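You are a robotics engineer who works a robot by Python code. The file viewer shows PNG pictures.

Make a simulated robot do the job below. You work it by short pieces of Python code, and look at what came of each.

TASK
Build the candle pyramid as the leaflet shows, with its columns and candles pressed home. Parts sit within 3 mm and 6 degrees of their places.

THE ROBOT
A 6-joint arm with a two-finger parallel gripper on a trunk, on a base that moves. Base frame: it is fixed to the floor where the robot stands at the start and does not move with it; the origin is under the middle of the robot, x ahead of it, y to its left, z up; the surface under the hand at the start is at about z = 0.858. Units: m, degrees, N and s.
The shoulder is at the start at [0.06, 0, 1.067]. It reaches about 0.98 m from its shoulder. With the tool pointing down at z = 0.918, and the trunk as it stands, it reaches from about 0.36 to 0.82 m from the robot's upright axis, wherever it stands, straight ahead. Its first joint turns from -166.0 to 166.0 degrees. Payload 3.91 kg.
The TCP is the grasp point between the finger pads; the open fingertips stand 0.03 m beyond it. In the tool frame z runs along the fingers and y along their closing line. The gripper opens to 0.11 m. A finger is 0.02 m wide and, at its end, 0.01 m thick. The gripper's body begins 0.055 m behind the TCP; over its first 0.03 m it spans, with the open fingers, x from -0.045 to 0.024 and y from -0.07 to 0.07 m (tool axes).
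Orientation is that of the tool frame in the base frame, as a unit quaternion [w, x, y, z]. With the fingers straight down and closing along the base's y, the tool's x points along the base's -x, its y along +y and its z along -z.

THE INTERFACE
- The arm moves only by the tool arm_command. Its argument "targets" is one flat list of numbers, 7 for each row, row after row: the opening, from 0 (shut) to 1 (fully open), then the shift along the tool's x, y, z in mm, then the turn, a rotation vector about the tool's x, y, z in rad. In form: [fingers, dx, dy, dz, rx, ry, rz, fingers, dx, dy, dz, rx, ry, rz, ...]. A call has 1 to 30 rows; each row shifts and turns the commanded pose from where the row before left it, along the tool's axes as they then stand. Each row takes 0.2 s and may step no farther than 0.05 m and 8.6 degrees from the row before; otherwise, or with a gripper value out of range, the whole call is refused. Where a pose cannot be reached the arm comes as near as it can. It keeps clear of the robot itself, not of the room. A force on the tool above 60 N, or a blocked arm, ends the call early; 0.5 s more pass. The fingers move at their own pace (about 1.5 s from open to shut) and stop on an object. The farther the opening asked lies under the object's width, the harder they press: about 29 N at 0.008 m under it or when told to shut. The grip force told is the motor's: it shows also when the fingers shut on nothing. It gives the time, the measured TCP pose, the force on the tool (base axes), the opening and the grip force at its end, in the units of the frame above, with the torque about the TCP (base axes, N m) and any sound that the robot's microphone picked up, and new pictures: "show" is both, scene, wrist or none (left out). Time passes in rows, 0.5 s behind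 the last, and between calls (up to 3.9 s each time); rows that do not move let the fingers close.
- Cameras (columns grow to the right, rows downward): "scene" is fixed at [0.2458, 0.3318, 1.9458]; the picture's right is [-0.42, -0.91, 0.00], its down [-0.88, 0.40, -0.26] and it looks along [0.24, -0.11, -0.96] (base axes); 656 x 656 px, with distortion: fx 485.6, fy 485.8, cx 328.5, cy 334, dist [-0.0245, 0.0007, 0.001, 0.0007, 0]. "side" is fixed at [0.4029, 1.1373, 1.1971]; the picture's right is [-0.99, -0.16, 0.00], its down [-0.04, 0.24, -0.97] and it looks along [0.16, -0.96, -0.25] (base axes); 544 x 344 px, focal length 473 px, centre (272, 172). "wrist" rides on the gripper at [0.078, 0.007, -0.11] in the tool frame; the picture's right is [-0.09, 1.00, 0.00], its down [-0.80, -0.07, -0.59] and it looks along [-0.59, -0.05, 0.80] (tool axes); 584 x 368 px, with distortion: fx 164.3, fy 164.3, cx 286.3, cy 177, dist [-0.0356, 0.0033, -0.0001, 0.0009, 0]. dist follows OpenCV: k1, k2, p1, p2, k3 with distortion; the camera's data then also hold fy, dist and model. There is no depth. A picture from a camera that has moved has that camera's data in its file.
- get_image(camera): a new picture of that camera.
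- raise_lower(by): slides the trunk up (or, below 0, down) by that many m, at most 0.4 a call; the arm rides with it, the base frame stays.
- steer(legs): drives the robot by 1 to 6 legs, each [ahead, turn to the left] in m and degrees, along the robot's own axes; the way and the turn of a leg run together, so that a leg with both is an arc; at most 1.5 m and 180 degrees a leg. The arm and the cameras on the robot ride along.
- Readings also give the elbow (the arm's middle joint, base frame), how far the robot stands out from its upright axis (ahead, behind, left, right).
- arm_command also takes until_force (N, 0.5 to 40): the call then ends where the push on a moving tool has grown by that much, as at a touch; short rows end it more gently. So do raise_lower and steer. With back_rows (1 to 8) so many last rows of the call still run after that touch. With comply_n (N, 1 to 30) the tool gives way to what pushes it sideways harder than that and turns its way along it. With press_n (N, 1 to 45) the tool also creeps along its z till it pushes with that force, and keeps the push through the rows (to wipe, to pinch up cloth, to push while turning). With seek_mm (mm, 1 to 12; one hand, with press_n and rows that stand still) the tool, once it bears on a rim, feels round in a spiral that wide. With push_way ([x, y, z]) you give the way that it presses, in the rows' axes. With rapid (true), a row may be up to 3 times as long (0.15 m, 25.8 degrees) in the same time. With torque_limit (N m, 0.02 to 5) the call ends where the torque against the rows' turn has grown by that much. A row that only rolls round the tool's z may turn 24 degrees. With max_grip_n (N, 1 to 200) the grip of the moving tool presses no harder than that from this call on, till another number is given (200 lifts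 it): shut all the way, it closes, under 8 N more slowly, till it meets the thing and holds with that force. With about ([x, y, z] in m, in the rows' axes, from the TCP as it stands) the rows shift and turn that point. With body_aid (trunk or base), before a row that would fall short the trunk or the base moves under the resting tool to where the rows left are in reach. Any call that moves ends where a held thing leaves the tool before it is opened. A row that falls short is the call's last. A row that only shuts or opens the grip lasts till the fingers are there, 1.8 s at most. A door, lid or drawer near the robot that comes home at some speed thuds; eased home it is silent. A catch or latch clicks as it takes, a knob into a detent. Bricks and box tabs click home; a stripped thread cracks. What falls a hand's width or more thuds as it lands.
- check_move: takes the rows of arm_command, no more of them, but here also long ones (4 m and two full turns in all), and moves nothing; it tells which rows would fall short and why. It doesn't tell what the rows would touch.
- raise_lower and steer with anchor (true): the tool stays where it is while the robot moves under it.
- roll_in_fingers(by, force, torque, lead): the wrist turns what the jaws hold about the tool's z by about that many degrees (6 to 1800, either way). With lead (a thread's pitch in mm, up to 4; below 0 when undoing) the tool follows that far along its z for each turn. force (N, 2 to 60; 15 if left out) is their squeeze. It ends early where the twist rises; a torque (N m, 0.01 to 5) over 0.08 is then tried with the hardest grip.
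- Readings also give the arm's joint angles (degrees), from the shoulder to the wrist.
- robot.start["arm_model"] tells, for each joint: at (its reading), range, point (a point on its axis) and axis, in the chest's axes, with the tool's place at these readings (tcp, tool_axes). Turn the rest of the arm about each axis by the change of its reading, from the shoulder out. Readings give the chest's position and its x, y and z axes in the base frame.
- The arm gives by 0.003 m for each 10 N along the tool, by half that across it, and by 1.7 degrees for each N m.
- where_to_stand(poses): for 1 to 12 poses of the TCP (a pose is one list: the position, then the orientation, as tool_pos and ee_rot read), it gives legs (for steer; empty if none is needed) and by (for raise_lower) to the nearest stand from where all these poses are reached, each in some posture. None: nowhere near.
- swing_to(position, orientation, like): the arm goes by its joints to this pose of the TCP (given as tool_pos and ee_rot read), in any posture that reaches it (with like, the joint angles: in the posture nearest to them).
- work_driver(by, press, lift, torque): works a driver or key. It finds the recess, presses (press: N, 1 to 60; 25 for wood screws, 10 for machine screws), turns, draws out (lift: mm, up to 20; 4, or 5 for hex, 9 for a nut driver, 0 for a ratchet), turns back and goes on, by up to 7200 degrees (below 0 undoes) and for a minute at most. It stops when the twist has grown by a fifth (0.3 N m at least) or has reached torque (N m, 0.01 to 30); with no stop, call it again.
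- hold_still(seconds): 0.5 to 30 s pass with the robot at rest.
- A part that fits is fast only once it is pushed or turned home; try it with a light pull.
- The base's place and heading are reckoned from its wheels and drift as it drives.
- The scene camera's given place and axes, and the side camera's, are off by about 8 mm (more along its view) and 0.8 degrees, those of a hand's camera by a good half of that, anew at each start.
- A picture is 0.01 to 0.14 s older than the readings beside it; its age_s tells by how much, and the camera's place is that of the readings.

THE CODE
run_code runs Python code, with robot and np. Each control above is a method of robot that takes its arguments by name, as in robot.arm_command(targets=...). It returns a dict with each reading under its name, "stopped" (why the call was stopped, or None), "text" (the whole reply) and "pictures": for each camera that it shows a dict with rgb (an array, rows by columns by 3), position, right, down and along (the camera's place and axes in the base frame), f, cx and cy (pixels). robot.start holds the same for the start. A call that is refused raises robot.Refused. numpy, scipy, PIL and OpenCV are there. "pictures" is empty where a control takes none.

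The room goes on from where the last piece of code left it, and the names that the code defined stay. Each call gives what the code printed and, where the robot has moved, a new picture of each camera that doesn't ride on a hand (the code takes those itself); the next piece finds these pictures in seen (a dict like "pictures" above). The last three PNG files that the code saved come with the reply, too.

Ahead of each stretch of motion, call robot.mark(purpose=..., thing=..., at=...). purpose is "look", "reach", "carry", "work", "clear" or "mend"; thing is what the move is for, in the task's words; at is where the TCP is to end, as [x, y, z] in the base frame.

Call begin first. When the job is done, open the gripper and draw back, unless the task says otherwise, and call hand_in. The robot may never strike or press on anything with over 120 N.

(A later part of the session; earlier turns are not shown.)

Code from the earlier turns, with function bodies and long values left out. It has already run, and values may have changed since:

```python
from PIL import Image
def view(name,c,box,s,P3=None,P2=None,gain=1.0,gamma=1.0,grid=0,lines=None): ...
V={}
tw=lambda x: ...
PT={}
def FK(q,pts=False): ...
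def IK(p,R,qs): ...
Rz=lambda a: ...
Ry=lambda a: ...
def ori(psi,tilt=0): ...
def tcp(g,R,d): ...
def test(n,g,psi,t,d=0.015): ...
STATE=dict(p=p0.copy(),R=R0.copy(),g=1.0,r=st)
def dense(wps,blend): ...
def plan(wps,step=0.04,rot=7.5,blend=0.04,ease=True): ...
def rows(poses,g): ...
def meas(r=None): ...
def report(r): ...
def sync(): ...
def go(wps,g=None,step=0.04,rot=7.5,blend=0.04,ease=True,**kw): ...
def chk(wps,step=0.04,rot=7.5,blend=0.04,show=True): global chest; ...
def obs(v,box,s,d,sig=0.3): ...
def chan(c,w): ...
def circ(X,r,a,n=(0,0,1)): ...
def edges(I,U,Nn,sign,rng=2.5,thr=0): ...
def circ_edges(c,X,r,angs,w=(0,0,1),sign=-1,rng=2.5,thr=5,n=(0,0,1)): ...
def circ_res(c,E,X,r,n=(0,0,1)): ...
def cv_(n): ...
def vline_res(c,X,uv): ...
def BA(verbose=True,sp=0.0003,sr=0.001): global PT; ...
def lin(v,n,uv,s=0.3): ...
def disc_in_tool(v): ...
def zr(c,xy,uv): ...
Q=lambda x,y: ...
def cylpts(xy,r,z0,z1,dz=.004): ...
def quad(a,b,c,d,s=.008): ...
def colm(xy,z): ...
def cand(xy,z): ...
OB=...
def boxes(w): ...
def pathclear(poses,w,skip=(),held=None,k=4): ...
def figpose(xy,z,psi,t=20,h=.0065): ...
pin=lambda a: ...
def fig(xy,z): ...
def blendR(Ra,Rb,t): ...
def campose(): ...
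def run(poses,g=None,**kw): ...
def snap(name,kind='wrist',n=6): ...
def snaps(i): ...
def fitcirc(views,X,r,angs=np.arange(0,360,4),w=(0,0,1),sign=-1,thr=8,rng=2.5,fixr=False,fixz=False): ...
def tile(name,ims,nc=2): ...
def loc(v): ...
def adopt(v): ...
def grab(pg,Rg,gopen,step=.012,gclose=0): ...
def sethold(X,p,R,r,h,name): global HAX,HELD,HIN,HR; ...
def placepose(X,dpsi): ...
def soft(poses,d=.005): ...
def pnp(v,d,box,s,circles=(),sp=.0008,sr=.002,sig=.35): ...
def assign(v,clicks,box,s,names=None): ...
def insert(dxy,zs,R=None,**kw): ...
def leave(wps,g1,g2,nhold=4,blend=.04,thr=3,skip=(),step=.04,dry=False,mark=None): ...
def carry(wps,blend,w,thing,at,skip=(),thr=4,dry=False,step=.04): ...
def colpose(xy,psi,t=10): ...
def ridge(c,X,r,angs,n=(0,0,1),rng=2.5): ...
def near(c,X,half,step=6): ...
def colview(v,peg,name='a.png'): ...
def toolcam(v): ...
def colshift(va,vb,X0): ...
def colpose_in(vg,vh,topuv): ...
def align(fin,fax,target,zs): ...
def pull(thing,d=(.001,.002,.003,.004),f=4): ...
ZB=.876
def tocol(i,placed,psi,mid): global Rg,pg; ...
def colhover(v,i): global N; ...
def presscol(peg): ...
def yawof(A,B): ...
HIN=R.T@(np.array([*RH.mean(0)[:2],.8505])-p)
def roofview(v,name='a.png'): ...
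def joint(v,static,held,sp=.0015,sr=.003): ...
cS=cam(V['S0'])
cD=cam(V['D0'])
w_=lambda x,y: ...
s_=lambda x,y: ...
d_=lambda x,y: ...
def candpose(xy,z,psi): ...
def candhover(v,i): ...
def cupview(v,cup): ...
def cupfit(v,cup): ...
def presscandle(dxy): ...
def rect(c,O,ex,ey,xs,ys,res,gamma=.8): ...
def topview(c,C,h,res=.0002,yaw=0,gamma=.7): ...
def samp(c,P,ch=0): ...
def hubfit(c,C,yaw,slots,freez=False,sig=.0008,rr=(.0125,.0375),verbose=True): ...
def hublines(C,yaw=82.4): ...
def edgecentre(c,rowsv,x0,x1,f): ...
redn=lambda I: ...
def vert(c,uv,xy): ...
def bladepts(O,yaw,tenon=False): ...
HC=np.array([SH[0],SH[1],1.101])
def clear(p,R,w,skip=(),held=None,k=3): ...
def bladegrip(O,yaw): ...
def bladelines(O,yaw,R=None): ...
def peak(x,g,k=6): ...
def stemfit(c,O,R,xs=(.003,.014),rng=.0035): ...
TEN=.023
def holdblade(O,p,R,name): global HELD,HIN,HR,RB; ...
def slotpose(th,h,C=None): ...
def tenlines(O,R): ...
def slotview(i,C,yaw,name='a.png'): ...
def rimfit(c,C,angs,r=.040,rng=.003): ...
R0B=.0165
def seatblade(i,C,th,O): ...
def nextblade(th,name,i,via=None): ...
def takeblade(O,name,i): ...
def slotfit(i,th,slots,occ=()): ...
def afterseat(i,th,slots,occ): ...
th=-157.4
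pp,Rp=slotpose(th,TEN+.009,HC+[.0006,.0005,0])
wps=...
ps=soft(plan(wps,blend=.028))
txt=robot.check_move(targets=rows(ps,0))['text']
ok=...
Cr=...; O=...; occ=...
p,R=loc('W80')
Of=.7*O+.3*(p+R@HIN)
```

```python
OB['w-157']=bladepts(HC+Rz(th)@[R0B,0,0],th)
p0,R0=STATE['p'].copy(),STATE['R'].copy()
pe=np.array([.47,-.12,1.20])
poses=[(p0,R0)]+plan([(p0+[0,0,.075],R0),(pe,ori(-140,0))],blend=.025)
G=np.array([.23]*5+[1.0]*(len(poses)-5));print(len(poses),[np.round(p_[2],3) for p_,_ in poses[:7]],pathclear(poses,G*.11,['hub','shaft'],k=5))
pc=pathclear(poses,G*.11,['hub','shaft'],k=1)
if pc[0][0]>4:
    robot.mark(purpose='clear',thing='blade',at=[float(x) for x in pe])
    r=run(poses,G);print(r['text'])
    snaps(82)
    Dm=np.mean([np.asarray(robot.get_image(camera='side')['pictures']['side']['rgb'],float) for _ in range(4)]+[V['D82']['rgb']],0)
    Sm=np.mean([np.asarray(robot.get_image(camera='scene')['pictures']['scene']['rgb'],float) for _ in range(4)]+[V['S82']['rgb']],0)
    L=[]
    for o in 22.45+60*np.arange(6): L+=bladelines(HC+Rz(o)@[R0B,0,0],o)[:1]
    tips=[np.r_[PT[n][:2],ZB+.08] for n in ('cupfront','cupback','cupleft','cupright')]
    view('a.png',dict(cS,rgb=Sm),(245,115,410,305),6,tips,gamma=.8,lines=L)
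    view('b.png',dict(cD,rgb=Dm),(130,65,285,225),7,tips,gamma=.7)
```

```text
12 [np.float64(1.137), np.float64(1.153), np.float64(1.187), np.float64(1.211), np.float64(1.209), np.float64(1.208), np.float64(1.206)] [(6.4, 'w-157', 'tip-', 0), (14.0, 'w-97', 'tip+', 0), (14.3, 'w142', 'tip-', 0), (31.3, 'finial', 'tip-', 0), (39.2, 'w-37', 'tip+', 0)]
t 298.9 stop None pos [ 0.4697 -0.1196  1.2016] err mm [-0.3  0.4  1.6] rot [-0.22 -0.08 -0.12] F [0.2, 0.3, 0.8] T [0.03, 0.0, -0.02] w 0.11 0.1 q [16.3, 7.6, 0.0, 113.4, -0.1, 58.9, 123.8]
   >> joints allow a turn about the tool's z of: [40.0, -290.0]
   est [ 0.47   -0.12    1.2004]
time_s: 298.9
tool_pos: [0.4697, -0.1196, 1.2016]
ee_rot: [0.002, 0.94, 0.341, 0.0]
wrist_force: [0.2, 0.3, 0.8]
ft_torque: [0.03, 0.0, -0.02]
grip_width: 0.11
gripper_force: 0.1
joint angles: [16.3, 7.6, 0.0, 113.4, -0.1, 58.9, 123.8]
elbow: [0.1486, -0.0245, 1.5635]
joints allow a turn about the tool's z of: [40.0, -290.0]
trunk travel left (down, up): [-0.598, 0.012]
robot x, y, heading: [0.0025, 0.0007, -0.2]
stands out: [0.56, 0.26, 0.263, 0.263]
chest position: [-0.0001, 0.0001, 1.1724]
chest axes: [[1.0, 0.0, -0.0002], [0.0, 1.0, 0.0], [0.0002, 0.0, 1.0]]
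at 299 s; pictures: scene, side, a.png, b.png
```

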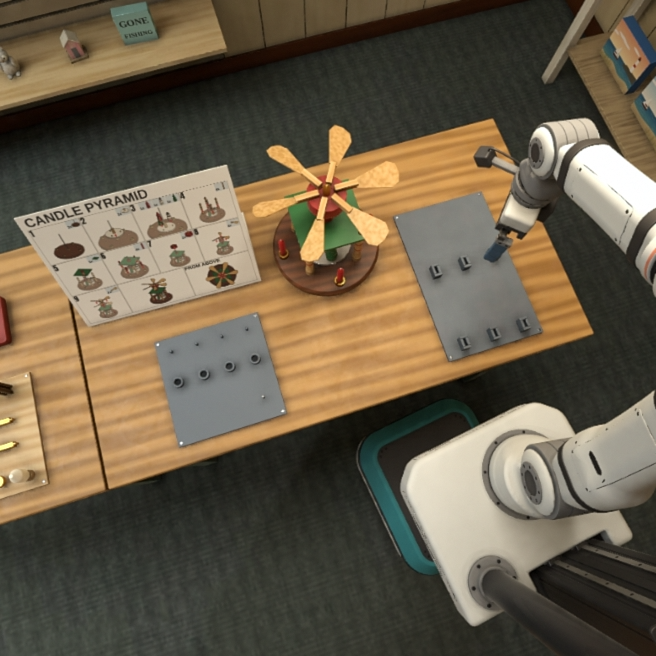

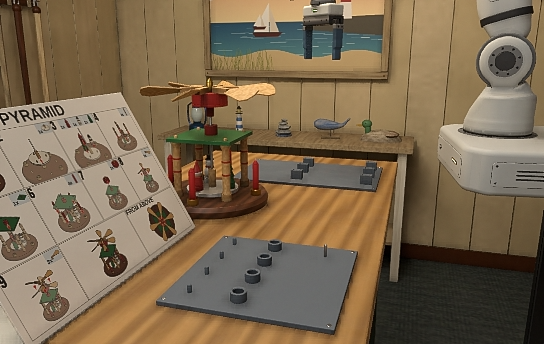

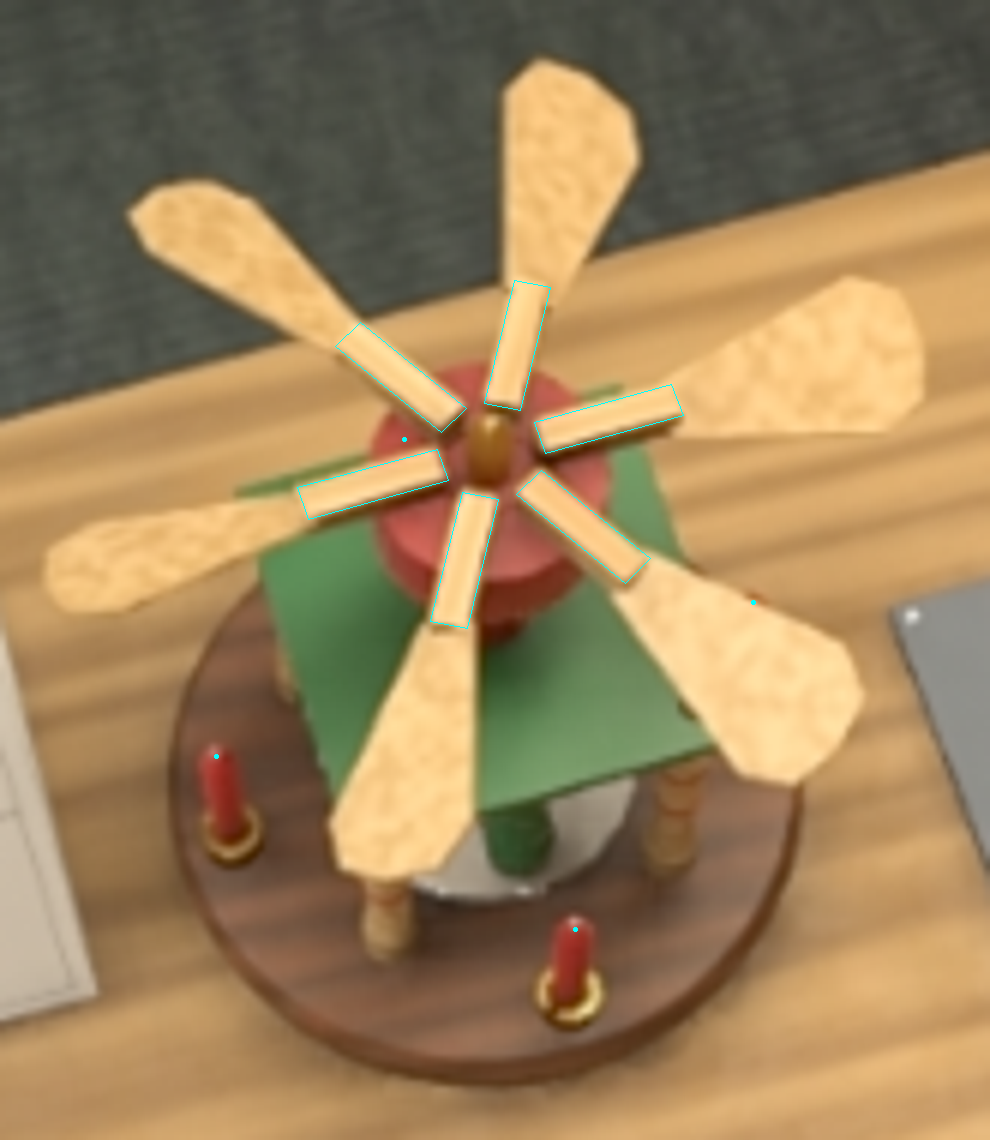

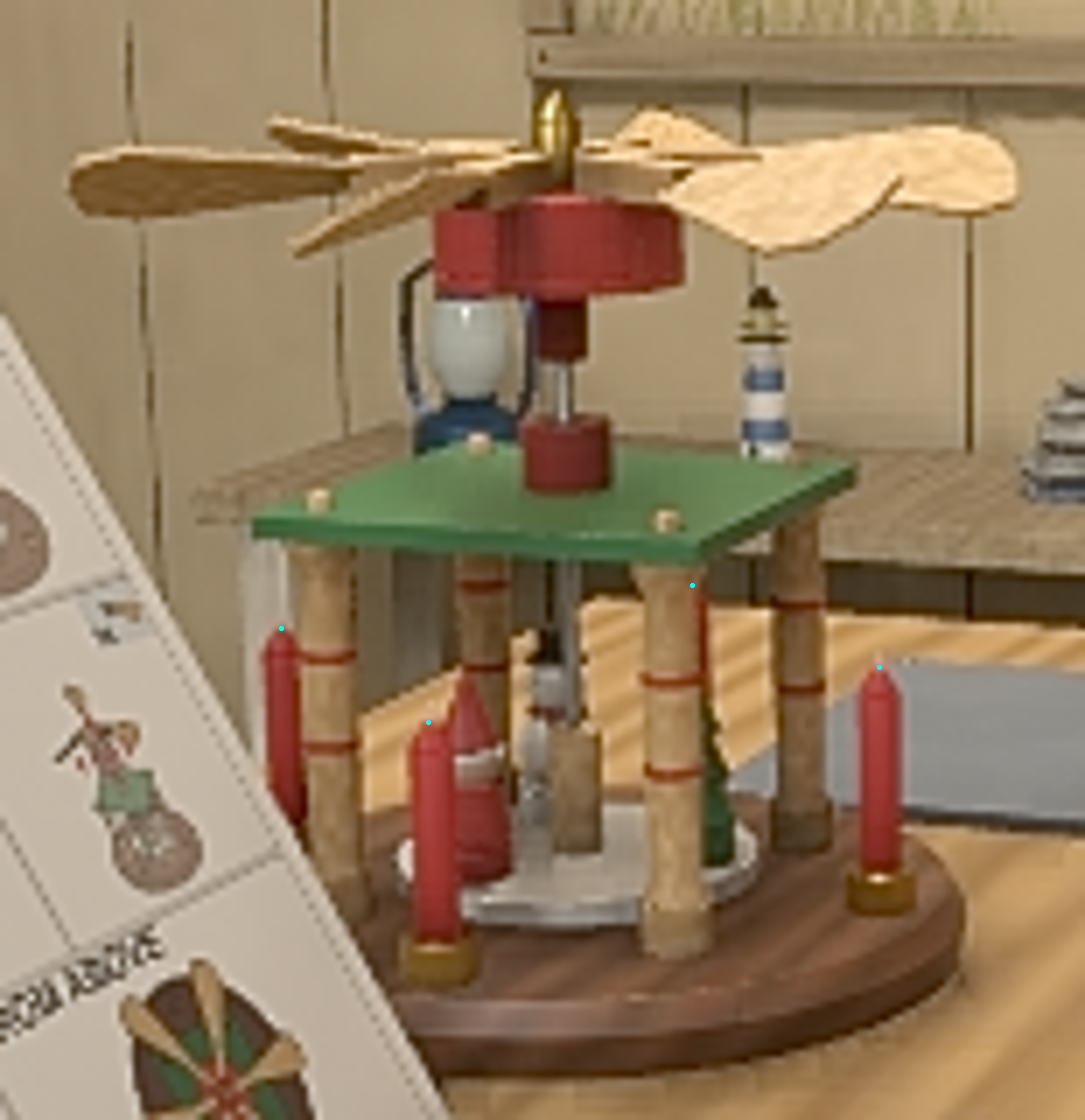

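```python
S0=np.asarray(V['S0']['rgb'],float);D0=np.asarray(V['D0']['rgb'],float)
def dif(A,B):
    B=B*(np.median(A)/np.median(B));return np.clip(np.abs(A-B).mean(-1)*4,0,255).astype(np.uint8)
tile('a.png',[Image.fromarray(S0.astype(np.uint8)),Image.fromarray(Sm.astype(np.uint8)),Image.fromarray(dif(S0,Sm)).convert('RGB')],3)
S39=np.asarray(V['D39']['rgb'],float)
tile('b.png',[view(None,dict(cD,rgb=S39),(150,110,280,225),7,gamma=.7),view(None,dict(cD,rgb=Dm),(150,110,280,225),7,gamma=.7)],2)
```

```text
at 299 s; pictures: a.png, b.png
```

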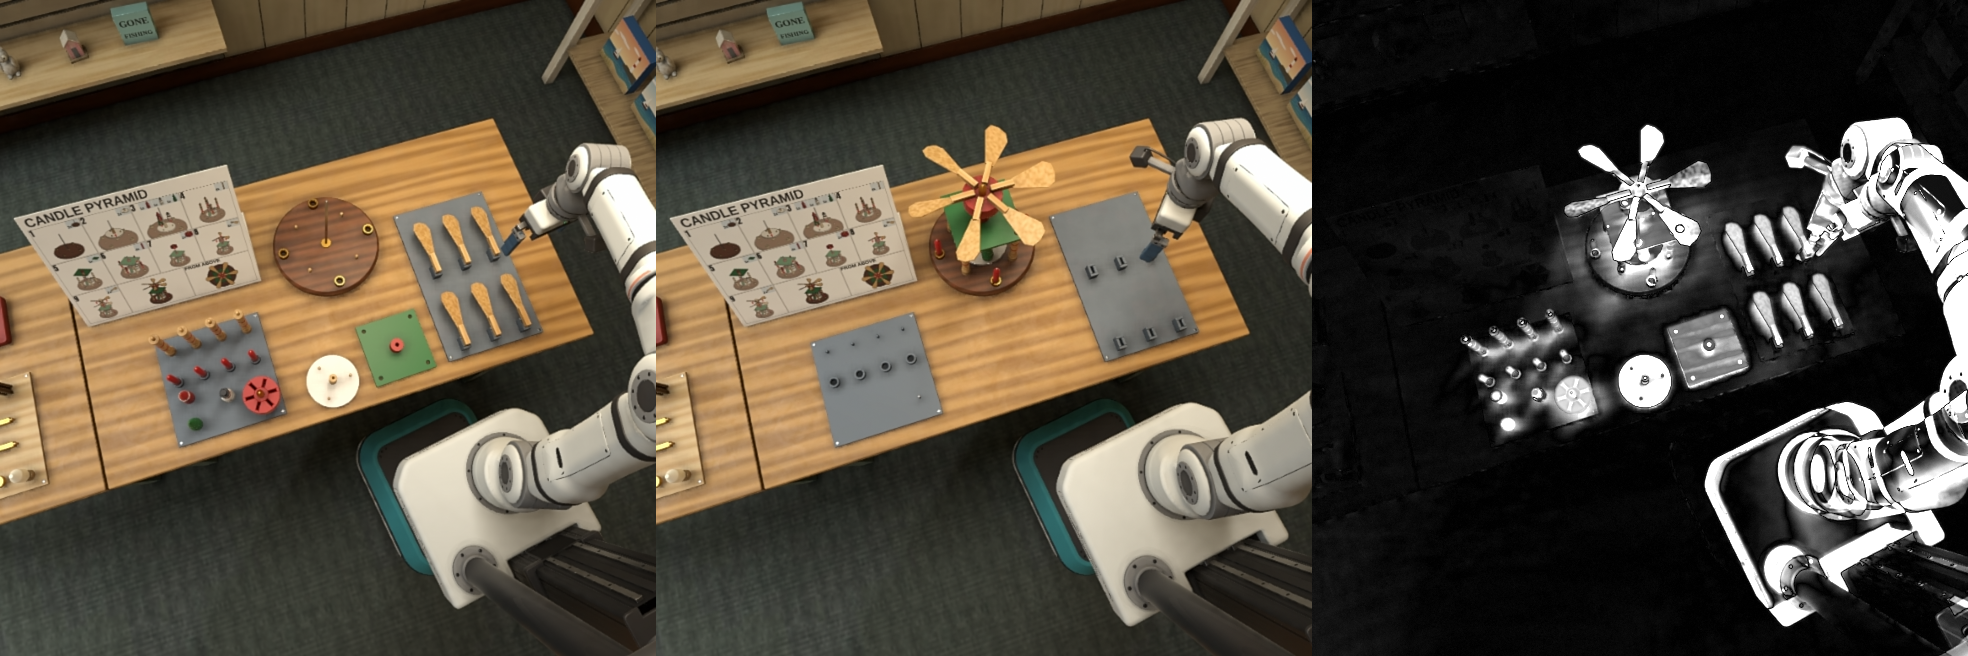

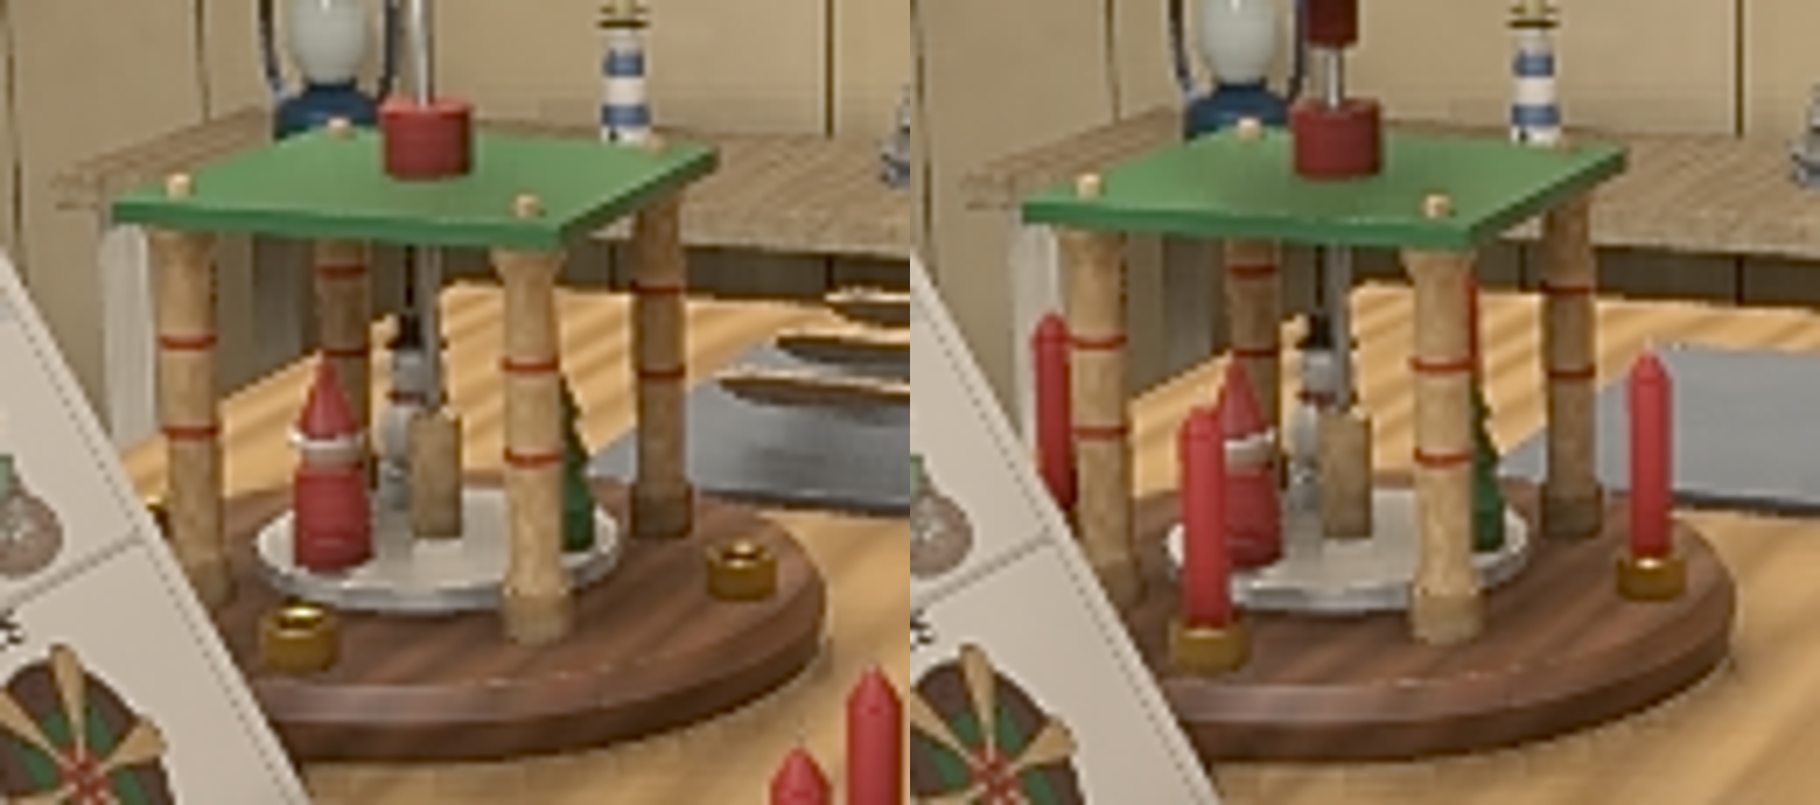

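Request:
hand_in()

```text
Handed in.
```

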